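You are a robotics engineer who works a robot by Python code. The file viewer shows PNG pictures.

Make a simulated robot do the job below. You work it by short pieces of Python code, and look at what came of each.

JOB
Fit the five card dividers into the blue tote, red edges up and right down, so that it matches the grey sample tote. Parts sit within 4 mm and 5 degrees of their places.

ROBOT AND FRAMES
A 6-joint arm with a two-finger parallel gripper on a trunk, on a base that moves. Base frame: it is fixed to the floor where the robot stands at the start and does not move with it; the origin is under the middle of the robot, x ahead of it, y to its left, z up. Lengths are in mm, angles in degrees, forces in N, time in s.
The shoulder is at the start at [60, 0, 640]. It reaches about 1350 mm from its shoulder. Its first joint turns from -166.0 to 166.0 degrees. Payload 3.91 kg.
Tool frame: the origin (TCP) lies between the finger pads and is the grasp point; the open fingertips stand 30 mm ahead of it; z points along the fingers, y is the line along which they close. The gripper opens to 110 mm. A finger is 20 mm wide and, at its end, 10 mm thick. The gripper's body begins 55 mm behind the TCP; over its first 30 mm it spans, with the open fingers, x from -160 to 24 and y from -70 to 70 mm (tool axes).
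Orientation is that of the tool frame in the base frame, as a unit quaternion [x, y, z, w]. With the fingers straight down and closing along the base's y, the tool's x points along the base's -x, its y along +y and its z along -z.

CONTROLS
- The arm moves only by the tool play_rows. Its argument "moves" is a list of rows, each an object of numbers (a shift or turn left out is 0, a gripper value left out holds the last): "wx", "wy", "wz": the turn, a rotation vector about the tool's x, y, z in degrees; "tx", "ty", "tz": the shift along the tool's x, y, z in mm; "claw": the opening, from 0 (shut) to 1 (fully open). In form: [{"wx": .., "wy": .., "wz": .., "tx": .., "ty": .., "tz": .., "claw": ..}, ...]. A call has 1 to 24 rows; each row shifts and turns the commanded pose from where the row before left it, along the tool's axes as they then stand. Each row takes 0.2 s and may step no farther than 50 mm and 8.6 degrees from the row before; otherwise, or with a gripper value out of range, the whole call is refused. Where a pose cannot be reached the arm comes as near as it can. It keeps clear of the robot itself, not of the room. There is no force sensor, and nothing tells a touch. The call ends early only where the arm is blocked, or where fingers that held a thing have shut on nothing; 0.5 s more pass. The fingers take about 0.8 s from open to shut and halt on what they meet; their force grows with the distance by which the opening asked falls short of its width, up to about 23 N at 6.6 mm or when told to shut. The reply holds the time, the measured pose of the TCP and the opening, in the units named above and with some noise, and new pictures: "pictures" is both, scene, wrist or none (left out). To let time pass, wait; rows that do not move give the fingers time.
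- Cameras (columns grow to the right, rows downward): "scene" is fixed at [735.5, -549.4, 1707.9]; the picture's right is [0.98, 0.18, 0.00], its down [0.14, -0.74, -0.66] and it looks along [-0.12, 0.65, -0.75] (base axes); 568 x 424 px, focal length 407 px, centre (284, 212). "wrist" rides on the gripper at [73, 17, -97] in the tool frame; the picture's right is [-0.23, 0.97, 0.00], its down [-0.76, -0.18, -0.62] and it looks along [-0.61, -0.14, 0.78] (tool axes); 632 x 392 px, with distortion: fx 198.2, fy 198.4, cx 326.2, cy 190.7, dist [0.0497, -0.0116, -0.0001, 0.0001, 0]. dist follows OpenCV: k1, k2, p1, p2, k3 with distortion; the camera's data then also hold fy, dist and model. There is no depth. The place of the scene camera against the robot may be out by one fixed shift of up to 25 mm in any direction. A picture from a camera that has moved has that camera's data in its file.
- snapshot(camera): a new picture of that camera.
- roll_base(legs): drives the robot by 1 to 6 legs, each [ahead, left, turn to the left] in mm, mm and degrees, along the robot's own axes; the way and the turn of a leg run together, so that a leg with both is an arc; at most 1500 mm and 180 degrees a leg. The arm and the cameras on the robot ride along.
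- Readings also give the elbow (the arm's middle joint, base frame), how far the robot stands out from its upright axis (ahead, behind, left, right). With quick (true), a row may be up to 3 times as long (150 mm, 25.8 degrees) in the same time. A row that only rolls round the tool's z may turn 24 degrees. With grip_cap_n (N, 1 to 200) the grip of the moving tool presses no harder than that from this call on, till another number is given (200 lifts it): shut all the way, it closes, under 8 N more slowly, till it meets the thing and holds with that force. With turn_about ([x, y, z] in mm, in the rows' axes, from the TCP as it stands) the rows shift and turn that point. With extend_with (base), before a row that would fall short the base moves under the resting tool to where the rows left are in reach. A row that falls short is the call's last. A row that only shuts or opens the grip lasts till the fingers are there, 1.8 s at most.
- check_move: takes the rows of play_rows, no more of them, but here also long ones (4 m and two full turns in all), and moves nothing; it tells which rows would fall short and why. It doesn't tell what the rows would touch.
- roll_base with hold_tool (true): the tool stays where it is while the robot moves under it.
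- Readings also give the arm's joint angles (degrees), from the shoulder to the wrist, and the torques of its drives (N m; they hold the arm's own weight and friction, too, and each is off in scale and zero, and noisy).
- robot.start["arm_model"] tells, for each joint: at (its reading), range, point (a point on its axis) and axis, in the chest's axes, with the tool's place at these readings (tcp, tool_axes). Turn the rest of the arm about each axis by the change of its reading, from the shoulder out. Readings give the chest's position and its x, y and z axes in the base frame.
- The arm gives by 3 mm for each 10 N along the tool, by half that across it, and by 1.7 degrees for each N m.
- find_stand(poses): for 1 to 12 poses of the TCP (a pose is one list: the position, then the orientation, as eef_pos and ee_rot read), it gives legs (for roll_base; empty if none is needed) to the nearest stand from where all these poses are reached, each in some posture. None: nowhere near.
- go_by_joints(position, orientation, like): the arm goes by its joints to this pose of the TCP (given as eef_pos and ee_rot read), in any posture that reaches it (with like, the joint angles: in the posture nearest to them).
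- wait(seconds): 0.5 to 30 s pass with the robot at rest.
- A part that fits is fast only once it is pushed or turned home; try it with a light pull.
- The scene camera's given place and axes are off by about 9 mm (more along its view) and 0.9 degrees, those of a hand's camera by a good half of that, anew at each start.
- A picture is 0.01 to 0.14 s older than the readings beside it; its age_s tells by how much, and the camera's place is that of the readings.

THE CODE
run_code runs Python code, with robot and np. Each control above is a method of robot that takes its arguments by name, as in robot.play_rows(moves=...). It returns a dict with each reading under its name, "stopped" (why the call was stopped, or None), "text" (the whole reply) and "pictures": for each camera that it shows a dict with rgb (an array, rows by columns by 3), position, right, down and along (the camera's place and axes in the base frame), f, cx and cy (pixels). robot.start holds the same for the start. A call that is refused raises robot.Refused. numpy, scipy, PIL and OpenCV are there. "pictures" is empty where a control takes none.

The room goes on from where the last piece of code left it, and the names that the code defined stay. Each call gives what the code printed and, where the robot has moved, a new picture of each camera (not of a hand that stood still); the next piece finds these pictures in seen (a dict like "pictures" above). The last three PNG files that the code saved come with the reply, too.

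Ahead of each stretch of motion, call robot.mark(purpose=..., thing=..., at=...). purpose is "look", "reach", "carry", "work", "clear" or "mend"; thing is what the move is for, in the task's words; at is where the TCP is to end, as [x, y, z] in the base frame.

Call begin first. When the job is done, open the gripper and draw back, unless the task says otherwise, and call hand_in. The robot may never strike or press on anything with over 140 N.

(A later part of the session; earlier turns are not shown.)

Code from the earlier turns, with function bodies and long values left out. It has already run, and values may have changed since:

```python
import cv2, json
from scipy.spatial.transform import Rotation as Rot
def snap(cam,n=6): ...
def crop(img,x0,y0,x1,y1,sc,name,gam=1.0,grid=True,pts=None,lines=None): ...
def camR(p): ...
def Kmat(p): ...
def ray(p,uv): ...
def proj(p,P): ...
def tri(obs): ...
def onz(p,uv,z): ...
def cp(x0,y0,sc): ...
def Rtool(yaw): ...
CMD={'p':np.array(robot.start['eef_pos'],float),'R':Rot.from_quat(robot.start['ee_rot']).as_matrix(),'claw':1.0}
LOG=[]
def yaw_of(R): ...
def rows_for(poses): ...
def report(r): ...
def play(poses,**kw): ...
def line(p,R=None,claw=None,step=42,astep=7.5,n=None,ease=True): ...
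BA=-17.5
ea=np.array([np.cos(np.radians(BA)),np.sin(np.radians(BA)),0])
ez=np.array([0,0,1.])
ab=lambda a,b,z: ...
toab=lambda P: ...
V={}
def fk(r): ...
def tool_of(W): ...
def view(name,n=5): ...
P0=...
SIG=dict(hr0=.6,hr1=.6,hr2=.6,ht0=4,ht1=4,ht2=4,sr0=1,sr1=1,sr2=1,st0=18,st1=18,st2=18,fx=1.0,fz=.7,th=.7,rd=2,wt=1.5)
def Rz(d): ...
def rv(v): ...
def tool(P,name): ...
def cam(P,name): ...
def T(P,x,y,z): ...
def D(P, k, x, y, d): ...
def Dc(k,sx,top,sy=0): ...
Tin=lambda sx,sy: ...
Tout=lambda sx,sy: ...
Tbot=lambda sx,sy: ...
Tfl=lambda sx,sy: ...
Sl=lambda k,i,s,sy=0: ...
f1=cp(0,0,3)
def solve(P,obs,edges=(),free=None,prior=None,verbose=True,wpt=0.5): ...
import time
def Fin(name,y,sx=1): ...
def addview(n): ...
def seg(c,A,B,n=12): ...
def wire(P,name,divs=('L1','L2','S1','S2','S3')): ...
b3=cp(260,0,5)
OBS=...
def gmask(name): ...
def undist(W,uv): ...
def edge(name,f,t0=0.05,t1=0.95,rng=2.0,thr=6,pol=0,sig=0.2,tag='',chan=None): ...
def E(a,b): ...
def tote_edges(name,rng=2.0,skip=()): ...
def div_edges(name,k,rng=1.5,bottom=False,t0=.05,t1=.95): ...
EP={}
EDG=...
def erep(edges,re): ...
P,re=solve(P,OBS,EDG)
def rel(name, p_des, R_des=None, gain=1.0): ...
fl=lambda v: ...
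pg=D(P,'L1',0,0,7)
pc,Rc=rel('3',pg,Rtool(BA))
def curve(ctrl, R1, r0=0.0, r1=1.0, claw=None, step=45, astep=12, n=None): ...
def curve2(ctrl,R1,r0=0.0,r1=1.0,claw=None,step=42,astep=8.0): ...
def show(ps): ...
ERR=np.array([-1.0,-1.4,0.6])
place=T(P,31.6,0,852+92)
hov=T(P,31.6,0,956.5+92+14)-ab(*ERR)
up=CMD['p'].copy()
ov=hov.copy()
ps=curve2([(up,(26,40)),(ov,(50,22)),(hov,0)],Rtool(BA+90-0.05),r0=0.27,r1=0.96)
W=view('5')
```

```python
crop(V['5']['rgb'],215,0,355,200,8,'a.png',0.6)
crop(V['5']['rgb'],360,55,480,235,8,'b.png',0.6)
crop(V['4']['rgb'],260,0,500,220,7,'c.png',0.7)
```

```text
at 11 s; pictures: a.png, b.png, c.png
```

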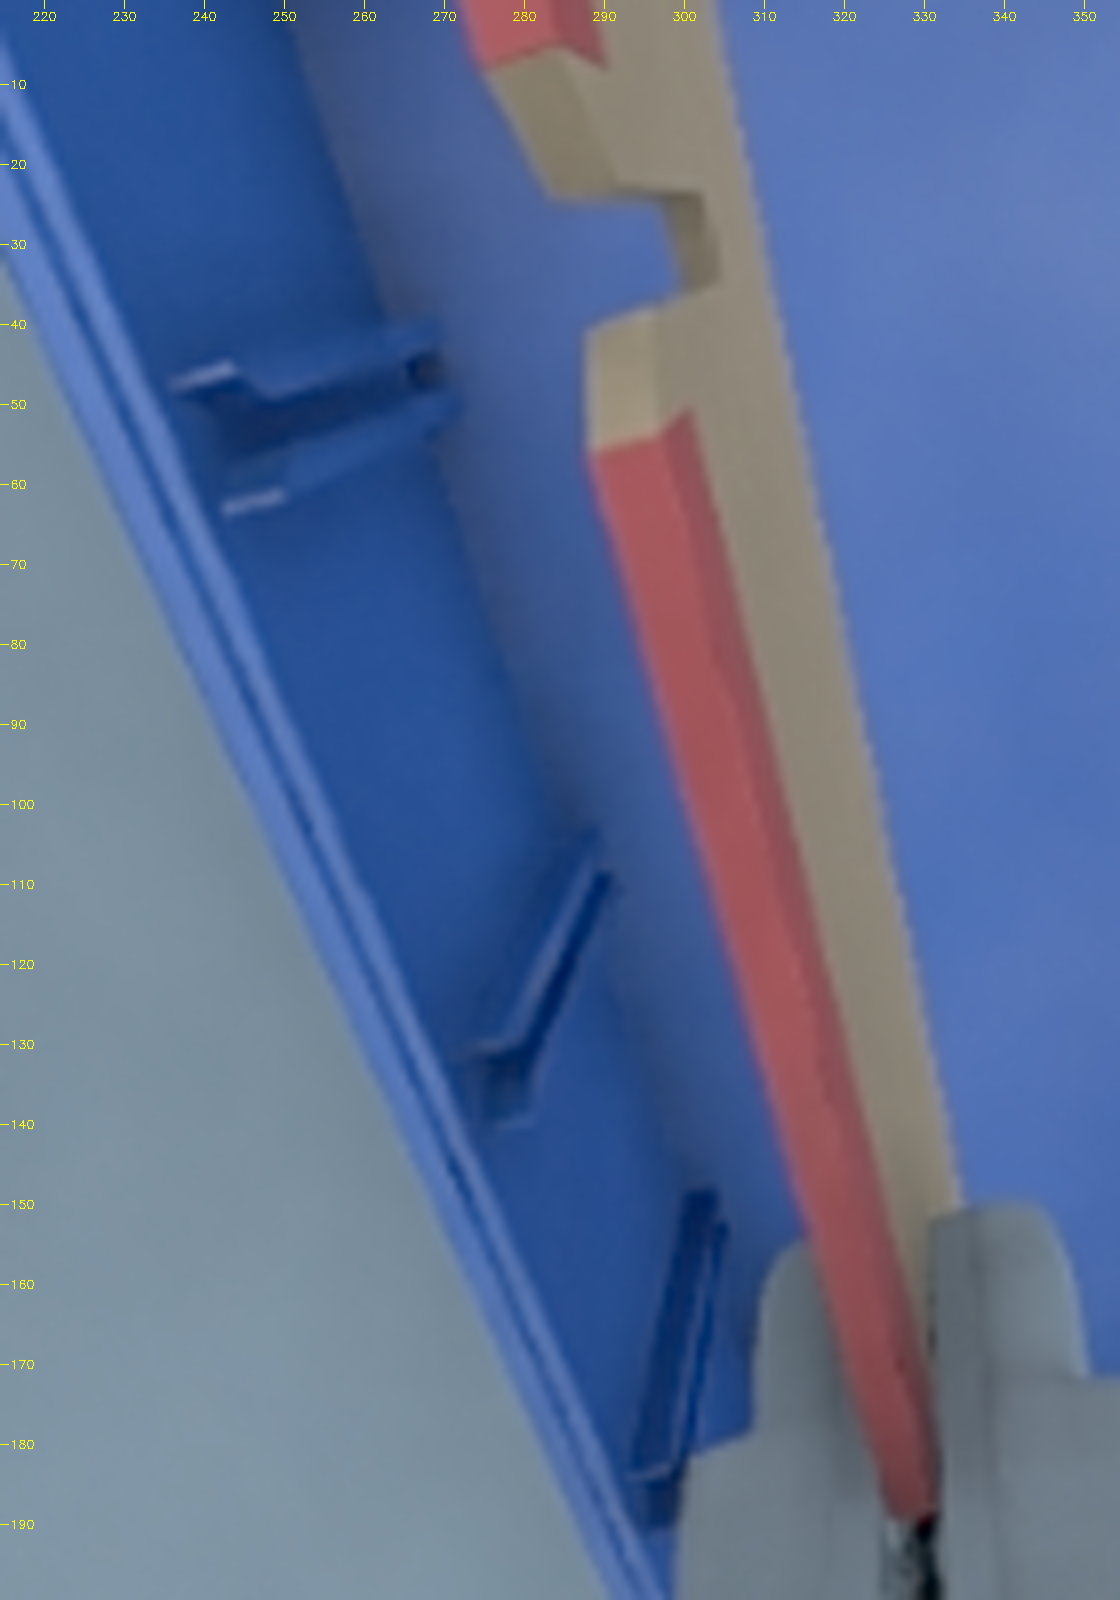

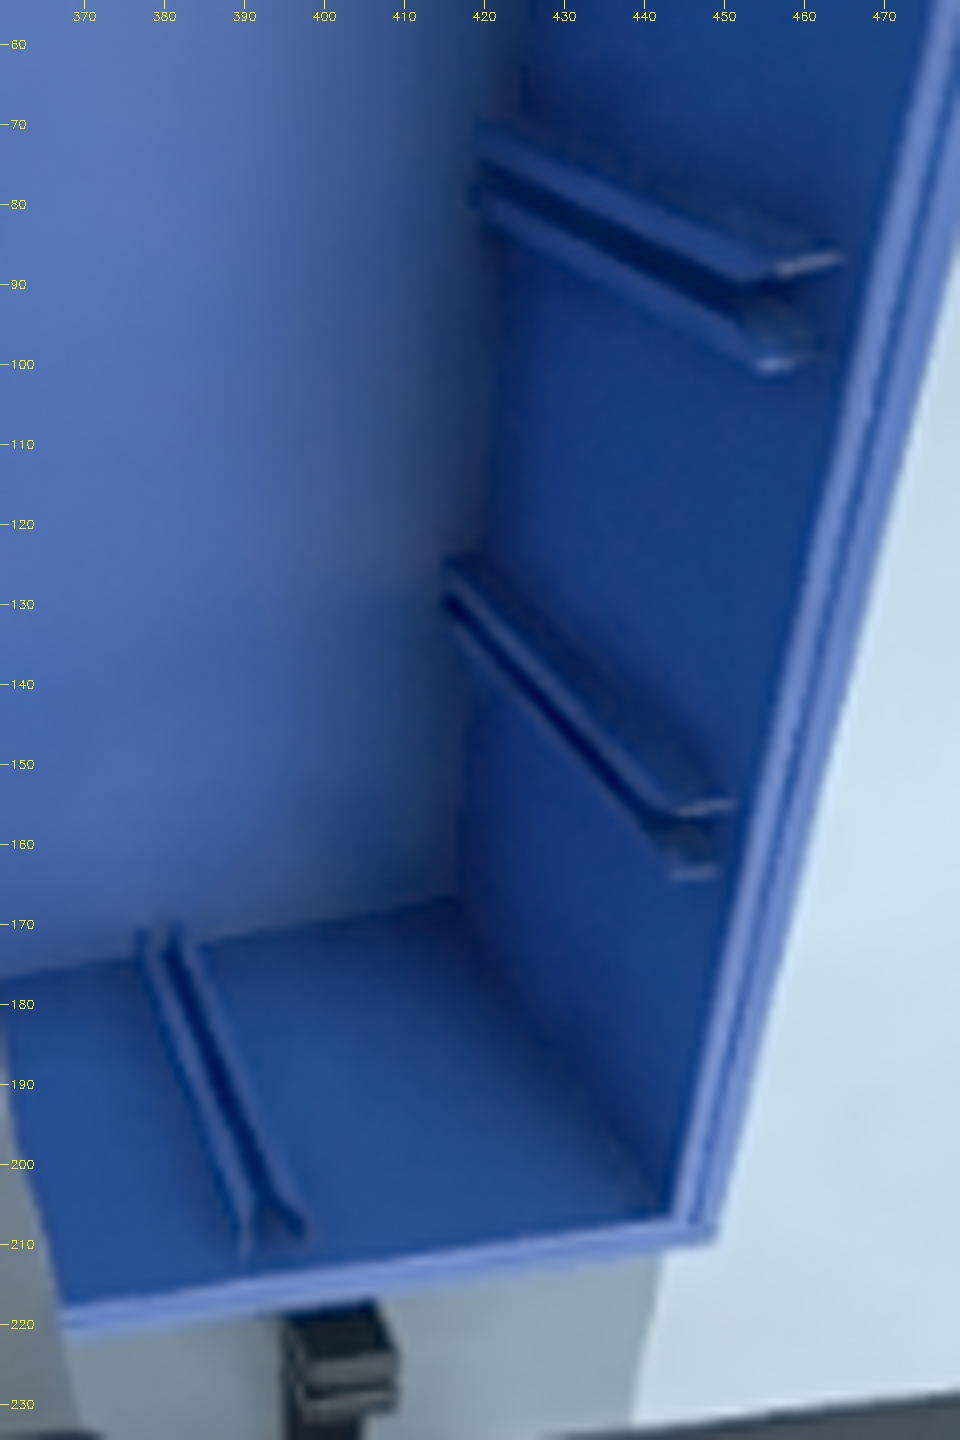

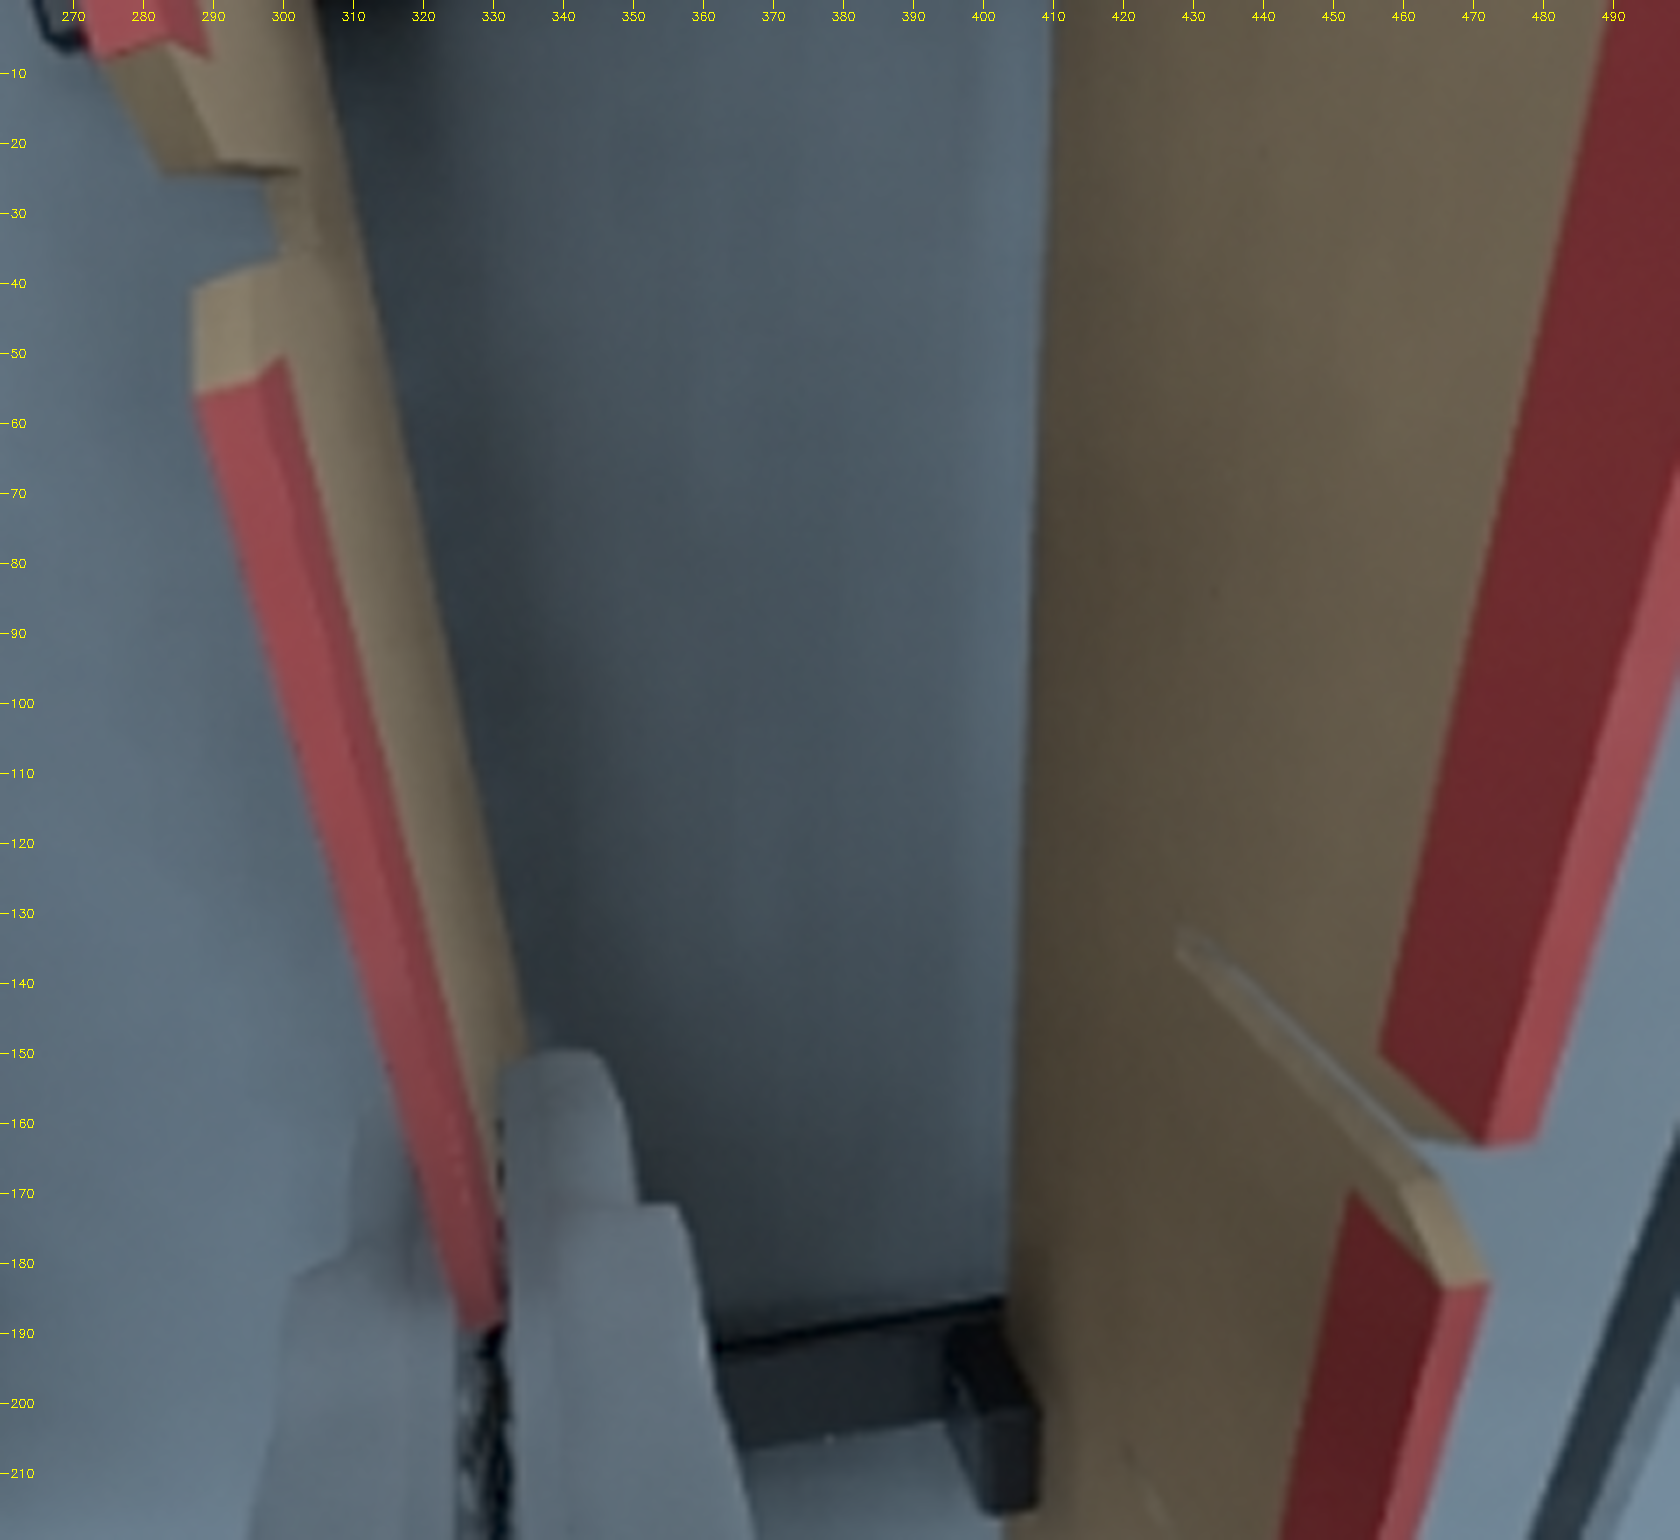

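```python
def addp(k,v,s=None):
    P0[k]=v;P[k]=v
    if s: SIG[k]=s
def addheld(k):
    for n,v,s in(('x',0,5),('y',0,.2),('z',-6,5),('r0',0,.25),('r1',0,.4),('r2',0,.25)): addp(k+n,v,s)
FL=np.diag([-1.,1,-1])
def heldpose(P,k): return np.array([P[k+'x'],P[k+'y'],P[k+'z']]),rv([P[k+'r0'],P[k+'r1'],P[k+'r2']])@FL
def Hd(P,name,k,x,y,d):
    p,R=tool(P,name); o,Q=heldpose(P,k); return p+R@(o+Q@np.array([x,y,-d]))
HS=lambda n,k,i,s,sy:(lambda P:Hd(P,n,k,i*P['rl']+s*P['mw']/2,sy*P['th']/2,0))
HB=lambda n,k,i,s,sy:(lambda P:Hd(P,n,k,i*P['rl']+s*P['sw']/2,sy*P['th']/2,P['sd']))
HC=lambda n,k,sx,top,sy,L='LL':(lambda P:Hd(P,n,k,sx*P[L]/2,sy*P['th']/2,0 if top else P['H']))
RibL=lambda sx,i,s:(lambda P:T(P,sx*(P['hw']-P['rd']/2),i*P['rl']+s*P['mt'],P['zrib']))
RibE=lambda sy,i,s:(lambda P:T(P,i*P['rs']+s*P['mt'],sy*(P['hl']-P['rd']/2),P['zrib']))
addp('mt',6);addp('sw',5);addp('sd',50,3);addheld('h1')
A5=cp(215,0,8);B5=cp(360,55,8);C4=cp(260,0,7);s5=cp(240,120,6)
OBS+=[('5',RibL(1,-1,-1),A5(203,377),.3),('5',RibL(1,-1,1),A5(254,502),.3),('5',RibL(1,0,-1),A5(492,1052)),('5',RibL(1,0,1),A5(510,1124)),('5',RibL(1,1,-1),A5(650,1473)),
('5',RibL(-1,0,-1),B5(808,263),.3),('5',RibL(-1,0,1),B5(786,361)),('5',RibL(-1,1,-1),B5(706,807),.3),('5',RibL(-1,1,1),B5(694,874),.3),('5',RibE(1,-1,1),B5(247,1248)),('5',RibE(1,-1,-1),B5(311,1240)),
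('5',Tin(-1,1),B5(671,1214)),('5',Tout(-1,1),B5(717,1244)),('5',Tfl(-1,1),B5(460,897)),
('5',HS('5','h1',-1,-1,-1),A5(484,72)),('5',HS('5','h1',-1,-1,1),A5(560,47)),('5',HS('5','h1',-1,1,-1),A5(588,455)),('5',HS('5','h1',-1,1,1),A5(660,436)),('5',HB('5','h1',-1,-1,1),A5(701,194)),('5',HB('5','h1',-1,1,1),A5(721,281)),('5',HS('5','h1',0,-1,0),A5(917,1519),1.0),
('4',Sl('L1',-1,-1,-1),C4(95,62),1.),('4',Sl('L1',-1,-1,1),C4(168,39),1.),('4',Sl('L1',-1,1,-1),C4(194,397),1.),('4',Sl('L1',-1,1,1),C4(257,381),1.),
('4',Sl('L2',0,-1,-1),C4(1484,1149)),('4',Sl('L2',0,-1,1),C4(1536,1142)),('4',Sl('L2',0,1,-1),C4(1446,1289)),('4',Sl('L2',0,1,1),C4(1492,1281)),('4',Tbot(1,1),f1(714,598)),
('S5',HC('5','h1',-1,0,0),s5(382,832)),('S5',HC('5','h1',-1,1,0),s5(386,655))]
b33=cp(20,160,8)
OBS+=[('3',RibL(1,1,-1),b33(1044,609)),('3',RibL(1,1,1),b33(1115,599)),('3',RibL(1,0,-1),b33(586,683)),('3',RibL(1,0,1),b33(648,674)),('3',RibL(1,-1,-1),b33(163,754)),('3',RibL(1,-1,1),b33(216,745)),('3',Tin(1,1),b33(1570,574)),('3',Tout(1,1),b33(1668,599)),('3',Tfl(1,-1),b33(440,378))]
def held_edges(n,k,L='LL'):
    return edge(n,E(HC(n,k,-1,1,-1,L),HC(n,k,1,1,-1,L)),t0=.15,t1=.48,rng=3,tag='htop')+edge(n,E(HC(n,k,-1,0,1,L),HC(n,k,1,0,1,L)),t0=.1,t1=.6,rng=3,tag='hbot')
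P,re=solve(P,OBS,EDG,verbose=False)
EDG=[e for e in EDG if not(e[1].tag[0]=='S')]
EDG+=tote_edges('5',rng=1.5)+held_edges('5','h1')+div_edges('4','L2',bottom=True,rng=2)+tote_edges('4')
t=time.time();P,re=solve(P,OBS,EDG);erep(EDG,re);print(time.time()-t)
def inT(P,X): return Rz(BA+P['Ty']).T@(X-T(P,0,0,0))
def heldrep(n,k,L='LL'):
    for sx in(-1,1):
        print('end',sx,'bottom',inT(P,HC(n,k,sx,0,0,L)(P)),'top',inT(P,HC(n,k,sx,1,0,L)(P)))
heldrep('5','h1')
```

```text
hr0=-0.58(0.07)  hr1=0.47(0.07)  hr2=-0.44(0.08)  ht0=-0.19(0.28)  ht1=-4.34(0.21)  ht2=7.02(0.79)  sr0=0.11(0.14)  sr1=-0.60(0.14)  sr2=0.41(0.11)  st0=2.12(2.72)  st1=8.58(1.93)  st2=1.63(2.46)  Ta=617.33(0.40)  Tb=326.22(0.39)  Ty=0.04(0.09)  hw=94.65(0.18)  hl=144.44(0.25)  ro=8.49(0.09)  wt=2.74(0.24)  zr=956.36(0.85)  zt=849.43(0.93)  zf=854.13(1.08)  LL=286.65(0.65)  LS=186.81(0.54)  H=99.67(0.53)  zd=954.79(0.85)  th=3.13(0.09)  L1a=647.44(0.36)  L1b=605.82(0.27)  L1y=-0.01(0.10)  L1l=-0.04(0.11)  L2a=647.18(0.41)  L2b=675.80(0.33)  L2y=0.00(0.10)  L2l=-0.00(0.12)  S1a=617.93(0.95)  S1b=-42.09(0.98)  S1y=0.18(0.26)  S1l=0.02(0.42)  S2a=617.83(0.88)  S2b=17.52(0.91)  S2y=0.35(0.26)  S2l=0.07(0.43)  S3a=617.66(0.81)  S3b=77.50(0.85)  S3y=0.33(0.27)  S3l=0.21(0.44)  fx=9.79(0.17)  fz=29.92(0.69)  mw=11.92(0.11)  rs=31.83(0.53)  rl=71.73(0.15)  zrib=950.95(0.88)  rd=7.56(0.37)  v0r0=0.02(0.06)  v0t0=0.17(0.40)  v0r1=-0.10(0.08)  v0t1=-0.02(0.37)  v0r2=-0.06(0.07)  v0t2=0.11(0.38)  v1r0=-0.18(0.07)  v1t0=0.17(0.37)  v1r1=0.03(0.07)  v1t1=0.33(0.38)  v1r2=-0.10(0.06)  v1t2=-0.21(0.38)  v2r0=0.04(0.06)  v2t0=-0.12(0.30)  v2r1=0.08(0.08)  v2t1=-0.10(0.25)  v2r2=0.08(0.06)  v2t2=-0.15(0.30)  v3r0=0.05(0.06)  v3t0=-0.36(0.28)  v3r1=0.13(0.11)  v3t1=-0.24(0.26)  v3r2=0.03(0.06)  v3t2=-0.04(0.27)  v4r0=0.08(0.06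)  v4t0=-0.06(0.27)  v4r1=-0.06(0.09)  v4t1=0.29(0.26)  v4r2=0.05(0.07)  v4t2=-0.34(0.30)  v5r0=-0.08(0.10)  v5t0=0.18(0.35)  v5r1=-0.08(0.08)  v5t1=-0.24(0.40)  v5r2=-0.00(0.07)  v5t2=1.65(0.40)  mt=5.32(0.10)  sw=4.21(0.28)  sd=48.26(1.93)  h1x=1.95(0.27)  h1y=-0.13(0.16)  h1z=-7.58(0.98)  h1r0=0.10(0.09)  h1r1=-0.11(0.17)  h1r2=0.01(0.13)
rms 0.36975745495941675 [(62, '1', [-0.9, -0.9]), (73, '2', [0.3, 1.4]), (93, '3', [-0.1, 1.2]), (109, '5', [-1.8, -0.1]), (137, 'S5', [-0.5, -1.0])]
[('S', 'nearin', 50, -0.03), ('S', 'farbot', 18, 0.01), ('S', 'rightbot', 50, 0.0), ('S', 'leftin', 50, 0.02), ('S', 'leftout', 8, -0.28), ('0', 'nearbot', 29, -0.0), ('0', 'rightin', 27, -0.05), ('0', 'rightout', 29, -0.0), ('0', 'leftbot', 38, 0.05), ('1', 'nearbot', 50, -0.09), ('1', 'farin', 29, -0.08), ('1', 'rightin', 50, 0.1), ('1', 'rightout', 39, 0.2), ('1', 'leftbot', 13, 0.08), ('2', 'farin', 43, -0.1), ('2', 'farout', 29, 0.1), ('2', 'rightin', 49, -0.06), ('2', 'rightout', 33, 0.14), ('2', 'leftbot', 28, 0.02), ('3', 'farin', 49, 0.08), ('3', 'farout', 44, -0.0), ('3', 'leftbot', 18, -0.29), ('2', 'L2top', 18, 0.08), ('2', 'L2bot', 23, 0.03), ('2', 'L1top', 38, -0.14), ('3', 'L2top', 25, 0.03), ('3', 'L2bot', 30, 0.11), ('3', 'L1top', 31, 0.07), ('3', 'L1bot', 42, 0.05), ('5', 'nearin', 36, -0.26), ('5', 'nearout', 35, 0.26), ('5', 'farin', 31, 0.06), ('5', 'farout', 32, 0.06), ('5', 'leftin', 23, 0.11), ('5', 'leftout', 20, 0.01), ('5', 'htop', 19, 0.1), ('5', 'hbot', 35, -0.01), ('4', 'L2top', 18, 0.01), ('4', 'L2bot', 31, -0.07), ('4', 'farin', 27, -0.12), ('4', 'farout', 17, 0.01), ('4', 'leftbot', 35, 0.21)]
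11.203258037567139
end -1 bottom [  32.38 -147.59  971.43] top [  32.52 -147.8  1071.1 ]
end 1 bottom [ 33.11 139.06 972.05] top [  33.25  138.84 1071.72]
at 11 s; pictures: none, as the robot has not moved
```

```python
def addview(n):
    for i in range(3):
        for Q in(P0,P): Q['v%sr%d'%(n,i)]=0;Q['v%st%d'%(n,i)]=0
        SIG['v%sr%d'%(n,i)]=0.15;SIG['v%st%d'%(n,i)]=1.2
for k in SIG:
    if k[0]=='v': SIG[k]=0.15 if k[-2]=='r' else 1.0
P,re=solve(P,OBS,EDG); heldrep('5','h1')
def tool_for(k,top_centre,yaw):
    # tool pose that puts the held divider's top centre there, upright, forward axis at yaw
    o,Q=heldpose(P,k); R=Rz(yaw)@Q.T; return top_centre-R@o,R
pd_,Rd=tool_for('h1',T(P,31.6,0,P['zr']+4+P['H']),BA+P['Ty']+90)
pc,Rc=rel('5',pd_,Rd); print(toab(pc-CMD['p']))
r=play(line(pc,Rc,n=2))
W=view('6'); addview('6')
crop(V['6']['rgb'],200,0,500,235,6,'a.png',0.6,lines=None,pts=[proj(cam(P,'6'),RibL(sx,i,s)(P))[0] for sx in(-1,1) for i in(-1,0,1) for s in(-1,1)])
```

```text
hr0=-0.55(0.09)  hr1=0.46(0.09)  hr2=-0.45(0.10)  ht0=-0.33(0.31)  ht1=-4.32(0.26)  ht2=7.08(0.79)  sr0=0.13(0.14)  sr1=-0.63(0.15)  sr2=0.40(0.13)  st0=2.65(3.04)  st1=7.91(2.60)  st2=1.50(2.68)  Ta=617.36(0.71)  Tb=326.09(0.70)  Ty=0.06(0.12)  hw=94.69(0.25)  hl=144.52(0.36)  ro=8.50(0.10)  wt=2.71(0.24)  zr=956.14(1.03)  zt=849.23(1.18)  zf=853.94(1.31)  LL=286.61(0.85)  LS=186.89(0.64)  H=99.56(0.56)  zd=954.55(1.04)  th=3.14(0.09)  L1a=647.37(0.64)  L1b=605.79(0.52)  L1y=0.00(0.13)  L1l=-0.06(0.11)  L2a=647.08(0.69)  L2b=675.75(0.60)  L2y=0.01(0.13)  L2l=-0.03(0.12)  S1a=618.12(1.36)  S1b=-42.53(1.54)  S1y=0.21(0.27)  S1l=0.04(0.42)  S2a=618.01(1.26)  S2b=17.13(1.41)  S2y=0.37(0.28)  S2l=0.08(0.43)  S3a=617.83(1.16)  S3b=77.20(1.28)  S3y=0.35(0.29)  S3l=0.21(0.44)  fx=9.76(0.17)  fz=29.92(0.69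)  mw=11.93(0.11)  rs=31.82(0.53)  rl=71.75(0.20)  zrib=950.74(1.06)  rd=7.55(0.38)  v0r0=0.01(0.09)  v0t0=0.33(0.86)  v0r1=-0.08(0.11)  v0t1=-0.06(0.78)  v0r2=-0.04(0.09)  v0t2=0.32(0.79)  v1r0=-0.13(0.10)  v1t0=0.37(0.73)  v1r1=0.04(0.10)  v1t1=0.59(0.64)  v1r2=-0.09(0.08)  v1t2=-0.54(0.73)  v2r0=0.06(0.08)  v2t0=-0.21(0.56)  v2r1=0.07(0.10)  v2t1=-0.08(0.49)  v2r2=0.07(0.07)  v2t2=-0.33(0.56)  v3r0=0.06(0.08)  v3t0=-0.51(0.55)  v3r1=0.15(0.13)  v3t1=-0.23(0.52)  v3r2=0.02(0.07)  v3t2=-0.17(0.54)  v4r0=0.10(0.08)  v4t0=-0.26(0.55)  v4r1=-0.10(0.11)  v4t1=0.31(0.52)  v4r2=0.06(0.09)  v4t2=-0.49(0.59)  v5r0=-0.14(0.14)  v5t0=0.29(0.69)  v5r1=-0.12(0.11)  v5t1=-0.59(0.86)  v5r2=-0.02(0.08)  v5t2=1.59(0.58)  mt=5.32(0.10)  sw=4.21(0.28)  sd=48.21(1.94)  h1x=1.82(0.31)  h1y=-0.12(0.16)  h1z=-7.44(1.00)  h1r0=0.11(0.10)  h1r1=-0.09(0.17)  h1r2=0.01(0.15)
rms 0.3660827745996264 [(62, '1', [-0.9, -0.9]), (69, '2', [-0.7, 0.7]), (73, '2', [0.3, 1.4]), (93, '3', [-0.0, 1.2]), (109, '5', [-1.8, -0.0]), (137, 'S5', [-0.4, -1.0])]
end -1 bottom [  32.45 -147.6   971.29] top [  32.69 -147.84 1070.85]
end 1 bottom [ 33.18 139.01 972.  ] top [  33.43  138.76 1071.56]
[ -1.45   4.52 -11.51]
t 11.7 stop None pos [716.6, 119.6, 1051.2] d [-1.69 -2.67  0.81] drot [ 0.11  0.18 -0.42] yaw 72.18 grip 2.9
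   J [-10.3, 6.8, 0.0, 84.3, 0.0, 88.9, -62.0] T [-2.98, -42.64, -0.31, -25.38, -0.53, -0.04, 0.33]
view 6 tool [ 716.98  117.11 1051.3 ] ab [ 648.58  327.28 1051.3 ] err ab [ 0.3  -5.32  0.91] rot err ab [ 0.17  0.24 -0.24] yaw 72.35
at 12 s; pictures: scene, wrist, a.png
```

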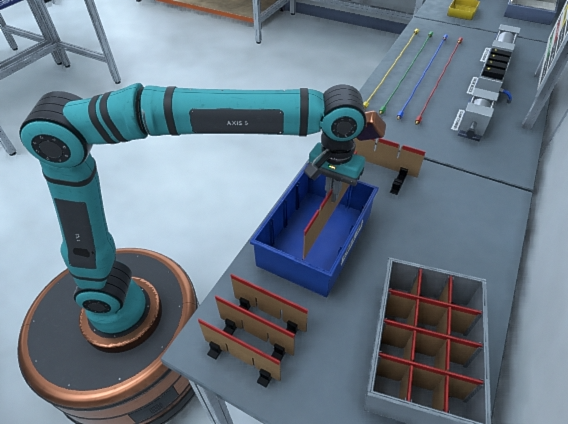

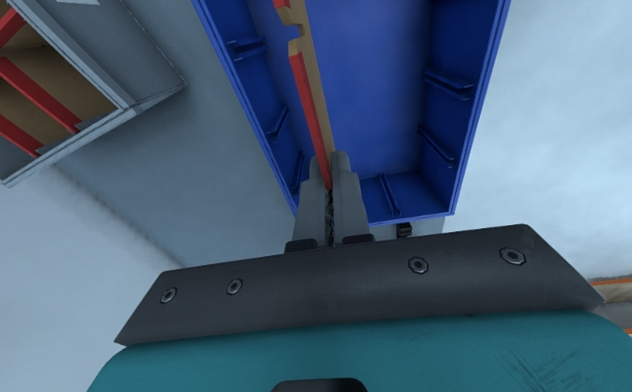

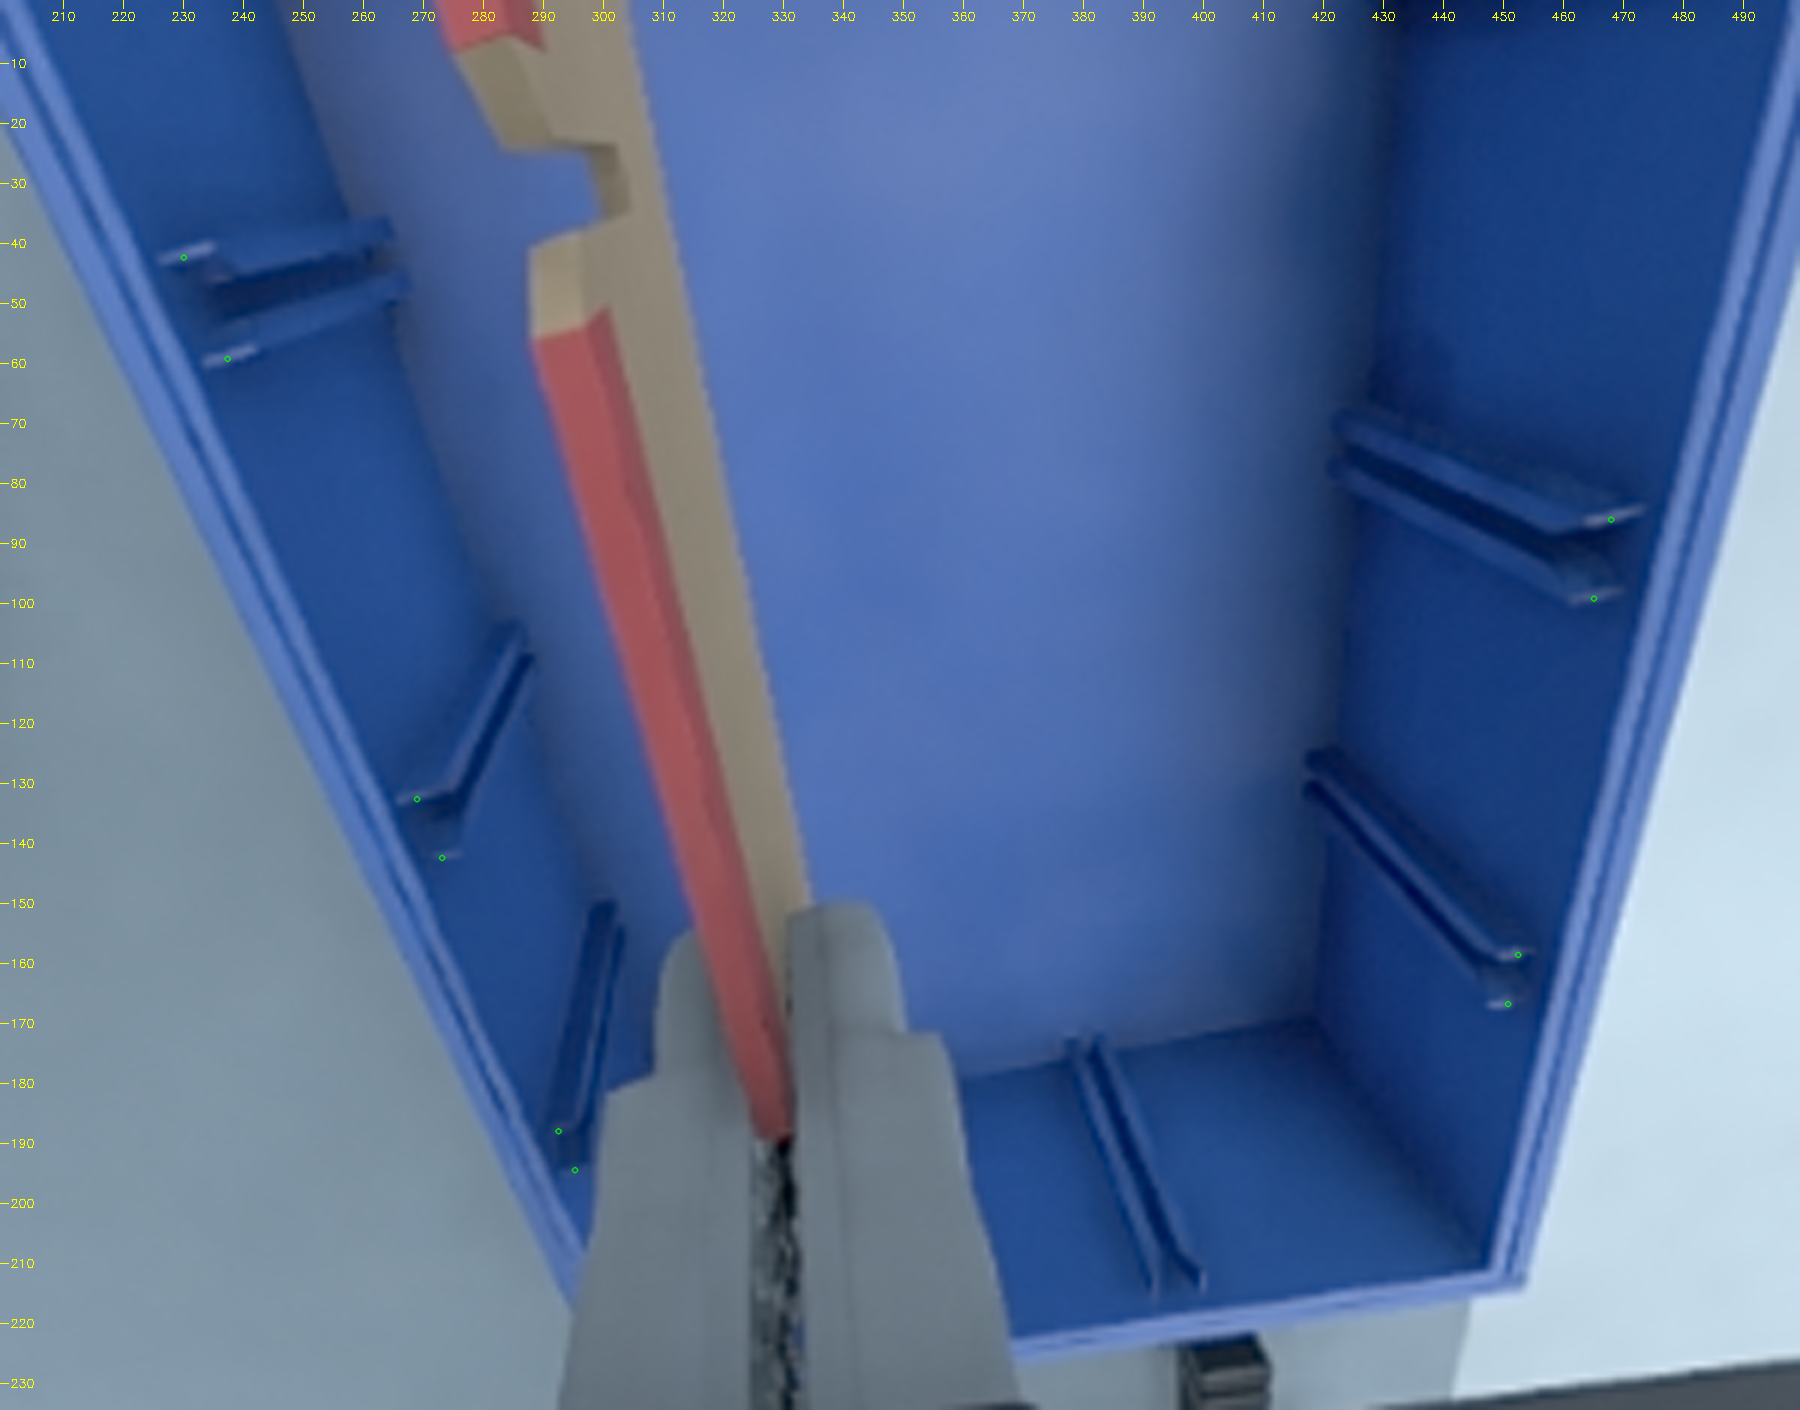

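```python
def ridge(name,f,rng=2.0,thr=4,sig=0.25,tag='rib'):
    W=V[name];c=cam(P,name);A,B=f(P);uv=proj(c,np.array([A,B]));q=uv.mean(0);t=uv[1]-uv[0];Lp=np.linalg.norm(t)
    if not(5<q[0]<626 and 4<q[1]<386) or gmask(name)[int(q[1]),int(q[0])] or Lp<2.5: return []
    t/=Lp;n=np.array([-t[1],t[0]]);ss=np.arange(-rng-1.5,rng+1.51,0.125)
    G=q+ss[:,None,None]*n+(np.linspace(-.3,.3,7)*Lp)[None,:,None]*t
    g=cv2.remap(W['rgb'].mean(2).astype(np.float32),G[...,0].astype(np.float32),G[...,1].astype(np.float32),cv2.INTER_CUBIC).mean(1)
    d=g[12:-12]-0.5*(g[:-24]+g[24:]);i=np.argmax(d)
    if i in(0,len(d)-1) or g[12+i]-max(g[i],g[i+24])<thr: return []
    p=q+n*ss[12+i];EP.setdefault(name,[]).append(p[None]);f.tag=tag
    return [(name,f,undist(W,[p]),1/sig)]
def rib_edges(name):
    out=[]
    for sx in(-1,1):
        for s in(-1,1):
            for i in(-1,0,1):
                out+=ridge(name,(lambda sx,i,s:lambda P:(T(P,sx*P['hw'],i*P['rl2']+s*P['mt'],P['zrib']),T(P,sx*(P['hw']-P['rd']),i*P['rl2']+s*P['mt'],P['zrib'])))(sx,i,s),tag='rL%d%d%d'%(sx,i,s))
            for i in(-1,1):
                out+=ridge(name,(lambda sy,i,s:lambda P:(T(P,i*P['rs']+s*P['mt'],sy*P['hl'],P['zrib']),T(P,i*P['rs']+s*P['mt'],sy*(P['hl']-P['rd']),P['zrib'])))(sx,i,s),tag='rE%d%d%d'%(sx,i,s))
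    return out
addp('rl2',P['rl'])
def vkeys(n): return ['v%s%s%d'%(n,a,i) for a in'rt' for i in range(3)]
def locate(n,extra=(),skip=(),obs=()):
    global P
    for it in range(2):
        EP[n]=[];e=tote_edges(n,rng=2.0 if it==0 else 1.25,skip=skip)+(rib_edges(n) if it else [])
        P,re=solve(P,list(obs),e,free=vkeys(n)+list(extra),verbose=it==1)
    erep(e,re); return e
e6=locate('6'); heldrep('6','h1')
e5=locate('5'); heldrep('5','h1')
V['S6']=snap('scene',6)
crop(V['S6']['rgb'],280,235,340,285,14,'b.png',0.7,pts=[proj(cam(P,'S6'),HC('6','h1',-1,0,0)(P))[0]]+[proj(cam(P,'S6'),RibE(-1,1,s)(P))[0] for s in(-1,1)])
```

```text
v6r0=-0.06(0.12)  v6r1=-0.01(0.06)  v6r2=-0.02(0.04)  v6t0=0.53(0.29)  v6t1=0.15(0.17)  v6t2=0.13(0.16)
[('6', 'nearin', 35, -0.31), ('6', 'nearout', 34, 0.27), ('6', 'farin', 30, 0.07), ('6', 'farout', 33, 0.0), ('6', 'leftin', 23, 0.06), ('6', 'leftout', 18, -0.01), ('6', 'rL-10-1', 1, -0.01), ('6', 'rL-11-1', 1, -0.06), ('6', 'rL-101', 1, 0.1), ('6', 'rL-111', 1, -0.07), ('6', 'rL1-1-1', 1, 0.03), ('6', 'rL10-1', 1, -0.27), ('6', 'rE1-1-1', 1, -0.02), ('6', 'rL1-11', 1, 0.19), ('6', 'rL101', 1, -0.01), ('6', 'rE1-11', 1, 0.1)]
end -1 bottom [  31.21 -143.45  959.01] top [  31.3  -143.66 1058.57]
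end 1 bottom [ 32.22 143.15 959.62] top [  32.3   142.94 1059.18]
v5r0=-0.05(0.13)  v5r1=-0.13(0.07)  v5r2=-0.05(0.04)  v5t0=0.06(0.33)  v5t1=-0.37(0.21)  v5t2=1.61(0.18)
[('5', 'nearin', 36, -0.3), ('5', 'nearout', 35, 0.23), ('5', 'farin', 30, 0.01), ('5', 'farout', 32, 0.03), ('5', 'leftin', 23, 0.09), ('5', 'leftout', 19, -0.04), ('5', 'rL-10-1', 1, -0.09), ('5', 'rL-11-1', 1, 0.27), ('5', 'rL-101', 1, 0.01), ('5', 'rL-111', 1, -0.11), ('5', 'rL1-1-1', 1, 0.12), ('5', 'rL10-1', 1, -0.47), ('5', 'rL1-11', 1, 0.17), ('5', 'rE1-11', 1, -0.22)]
end -1 bottom [  32.39 -147.45  971.29] top [  32.49 -147.7  1070.85]
end 1 bottom [ 32.96 139.16 972.03] top [  33.05  138.91 1071.59]
at 12 s; pictures: b.png
```

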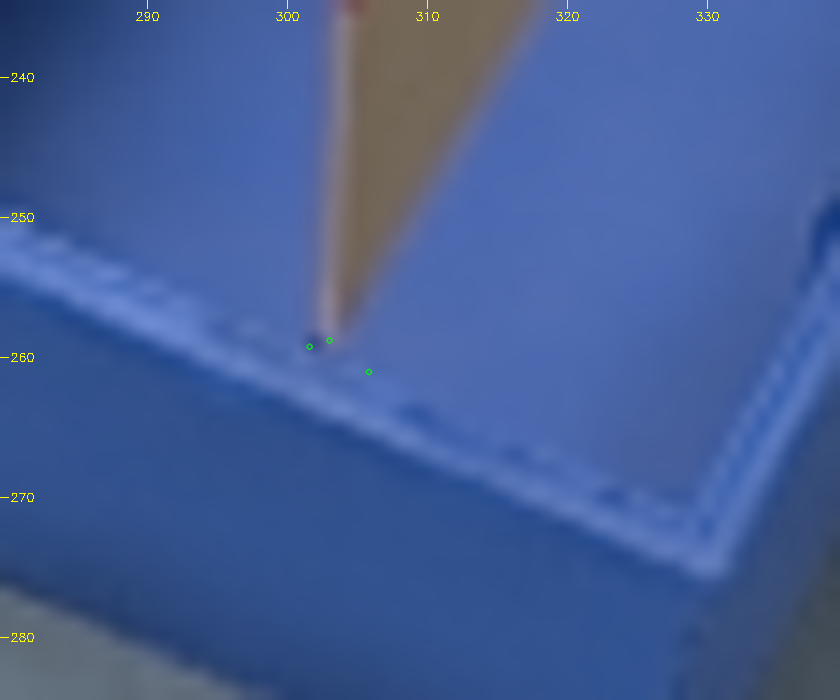

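```python
def slip(a,b,box=(270,0,306,62)):
    # shift of the held divider in the hand picture, by its red band
    f=lambda n:np.clip((V[n]['rgb'][...,0]-V[n]['rgb'][...,1])/(V[n]['rgb'][...,0]+V[n]['rgb'][...,1]+1)-0.12,0,0.12).astype(np.float32)
    A,B=f(a),f(b);out=[]
    for x0,y0,x1,y1 in((275,40,315,80),(310,165,345,205)):
        m=np.eye(2,3,dtype=np.float32)
        try: cc,m=cv2.findTransformECC(A[y0:y1,x0:x1],B[y0:y1,x0:x1],m,cv2.MOTION_TRANSLATION,(3,100,1e-5),None,3); out.append(m[:,2])
        except Exception as ex: out.append([99,99])
    return np.array(out)
pd_,Rd=tool_for('h1',T(P,31.7,0,P['zr']-20+P['H']),BA+P['Ty']+90)
pc,Rc=rel('6',pd_,Rd,0.7); print(toab(pc-CMD['p']))
r=play(line(pc,Rc,n=4,ease=False))
W=view('7'); addview('7'); print('slip',slip('6','7'))
e7=locate('7'); heldrep('7','h1')
```

```text
[ -0.1    0.34 -23.18]
t 13.0 stop None pos [718.5, 121.1, 1028.0] d [ 0.21 -1.53  0.79] drot [-0.28  0.27  0.02] yaw 72.75 grip 2.9
   J [-10.7, 6.8, 0.0, 86.8, -0.5, 86.4, -62.1] T [-3.45, -42.45, -0.22, -25.35, -0.61, -0.07, 0.33]
view 7 tool [ 717.41  121.77 1028.07] ab [ 647.59  331.86 1028.07] err ab [-0.58 -1.09  0.86] rot err ab [-0.29  0.1  -0.05] yaw 72.69
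slip [[ 0.48 -0.21]
 [ 0.12  0.03]]
v7r0=-0.00(0.10)  v7r1=-0.07(0.06)  v7r2=-0.12(0.04)  v7t0=0.17(0.22)  v7t1=-2.04(0.14)  v7t2=0.15(0.13)
[('7', 'nearin', 34, -0.38), ('7', 'nearout', 34, 0.33), ('7', 'farin', 31, 0.06), ('7', 'farout', 33, 0.01), ('7', 'leftin', 23, 0.01), ('7', 'rL-10-1', 1, 0.09), ('7', 'rL-11-1', 1, 0.16), ('7', 'rL-101', 1, -0.18), ('7', 'rL-111', 1, 0.02), ('7', 'rL1-1-1', 1, 0.03), ('7', 'rL10-1', 1, -0.33), ('7', 'rL11-1', 1, -0.13), ('7', 'rE1-1-1', 1, 0.13), ('7', 'rL1-11', 1, 0.22), ('7', 'rL101', 1, 0.08), ('7', 'rE1-11', 1, -0.13)]
end -1 bottom [  32.02 -141.83  937.01] top [  31.71 -141.22 1036.56]
end 1 bottom [ 30.85 144.77 935.24] top [  30.54  145.38 1034.8 ]
at 13 s; pictures: scene, wrist
```

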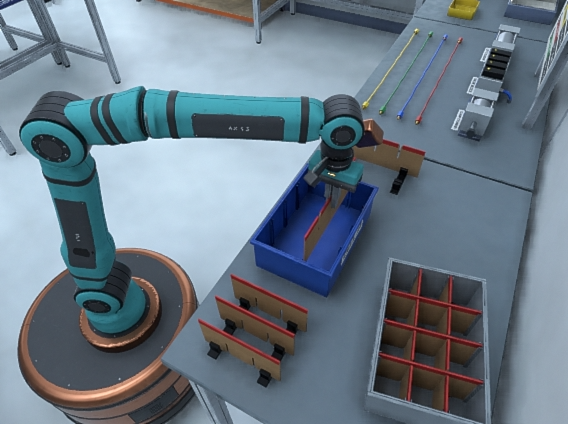

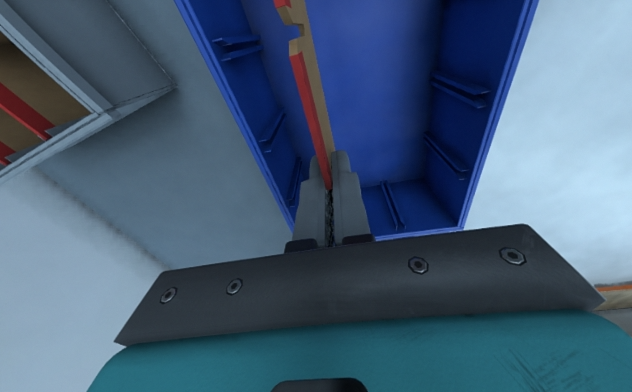

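```python
V['S7']=snap('scene',8)
def sshift(a,b,box):
    x0,y0,x1,y1=box
    f=lambda n:((V[n]['rgb'][...,2]-V[n]['rgb'][...,0])/(V[n]['rgb'].sum(2)+1)).astype(np.float32)[y0:y1,x0:x1]
    m=np.eye(2,3,dtype=np.float32);cc,m=cv2.findTransformECC(f(a),f(b),m,cv2.MOTION_TRANSLATION,(3,100,1e-6),None,3);return m[:,2]
def tote_moved(a,b):
    for nm,box,z in(('NR',(244,228,268,270),930),('FR',(314,282,340,302),850),('FL',(366,182,384,215),950)):
        d=sshift(a,b,box);c=cam(P,'S');q=np.array([(box[0]+box[2])/2,(box[1]+box[3])/2])
        print(nm,d,toab(onz(c,q+d,z)-onz(c,q,z)))
tote_moved('S','S6');tote_moved('S6','S7')
for c,r in LOG: print(toab(np.array(r['eef_pos'])-c['p']),toab(fk(r)[0]-c['p']),r['chest position'],r['robot x, y, heading'],r['chest axes'][0],r['joint torques'][0])
```

```text
NR [-0.   -0.02] [-0.04  0.05  0.  ]
FR [-0.02  0.01] [-0.04 -0.04  0.  ]
FL [-0.21  0.17] [-0.28 -0.83 -0.  ]
NR [ 0.   -0.03] [-0.05  0.08  0.  ]
FR [ 0.01 -0.05] [-0.04  0.15  0.  ]
FL [ 0.02 -0.08] [-0.05  0.3   0.  ]
[-0.72 -2.93  3.2 ] [-1.34 -5.11  5.01] [62.2, 0.4, 639.6] [1.8, 2.7, -0.3] [1.0, 0.0, -0.003] -2.51
[-1.34 -0.18  1.6 ] [-3.36 -1.26  3.47] [62.6, 2.0, 638.9] [1.8, 2.7, -0.3] [1.0, 0.0001, -0.0039] -2.7
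[-2.47 -1.2  -0.36] [-4.8  -1.69  2.58] [62.9, 2.0, 638.9] [1.8, 2.7, -0.3] [1.0, 0.0, -0.0044] -2.32
[-1.28 -0.96 -0.29] [-2.77 -1.46  1.63] [63.0, 2.0, 638.9] [1.8, 2.7, -0.3] [1.0, 0.0, -0.0045] -2.11
[-0.48 -1.85  0.7 ] [-1.93 -4.46  2.36] [62.5, 1.2, 639.2] [1.8, 2.7, -0.3] [1.0, 0.0, -0.0036] -2.49
[-0.81 -3.05  0.81] [-1.88 -4.46  2.4 ] [62.5, 1.2, 639.2] [1.8, 2.7, -0.3] [1.0, 0.0, -0.0036] -2.98
[ 0.66 -1.39  0.79] [-2.2  -1.85  1.66] [62.5, 1.2, 639.2] [1.8, 2.7, -0.3] [1.0, -0.0001, -0.0036] -3.45
at 13 s; pictures: none, as the robot has not moved
```

```python
pc=CMD['p']+ab(0.1,-2.0,-(936.1-P['zf'])-2.0)
Rc=Rot.from_rotvec(np.radians(0.15*ea-0.12*ez)).as_matrix()@CMD['R']
p0=CMD['p'].copy()
ps=[]
for f,g in zip([.12,.32,.55,.76,.9,.97,1.],[.6,1,1,1,1,1,1]):
    q=p0+g*(pc-p0);q[2]=p0[2]+f*(pc[2]-p0[2]);ps.append((q,Rc,None))
r=play(ps)
W=view('8'); addview('8'); print('slip',slip('6','8'))
e8=locate('8'); heldrep('8','h1')
V['S8']=snap('scene',6);tote_moved('S','S8')
crop(V['S8']['rgb'],240,140,400,305,6,'b.png',0.7)
crop(W['rgb'],0,0,632,300,3,'a.png',0.7,lines=wire(P,'8',()))
```

```text
t 14.6 stop None pos [716.4, 120.5, 944.8] d [-1.39 -0.19  1.75] drot [-0.08  0.42  0.14] yaw 72.75 grip 2.9
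   J [-10.4, 7.1, 0.0, 95.0, -0.1, 77.9, -62.3] T [-3.23, -39.12, -0.09, -21.69, -0.57, 0.02, 0.28]
view 8 tool [717.55 118.16 945.39] ab [648.81 328.47 945.39] err ab [ 0.53 -2.48  2.34] rot err ab [ 0.01  0.26 -0.08] yaw 72.54
slip [[ 0.37 -0.1 ]
 [ 0.11  0.24]]
v8r0=0.04(0.09)  v8r1=0.18(0.10)  v8r2=-0.08(0.08)  v8t0=-0.37(0.25)  v8t1=-0.92(0.12)  v8t2=0.19(0.14)
[('8', 'nearout', 11, 0.0), ('8', 'farin', 24, 0.17), ('8', 'farout', 21, -0.15), ('8', 'rL-10-1', 1, 0.12), ('8', 'rL-101', 1, -0.09), ('8', 'rL10-1', 1, -0.08), ('8', 'rL101', 1, 0.2)]
end -1 bottom [  31.72 -144.01  853.86] top [  31.61 -143.74  953.42]
end 1 bottom [ 31.51 142.6  853.07] top [ 31.39 142.87 952.63]
NR [-0.31 -0.07] [-0.76 -0.15  0.  ]
FR [-0.18 -0.11] [-0.5   0.08  0.  ]
FL [-0.34 -0.17] [-0.97  0.16  0.  ]
at 15 s; pictures: scene, wrist, b.png, a.png
```

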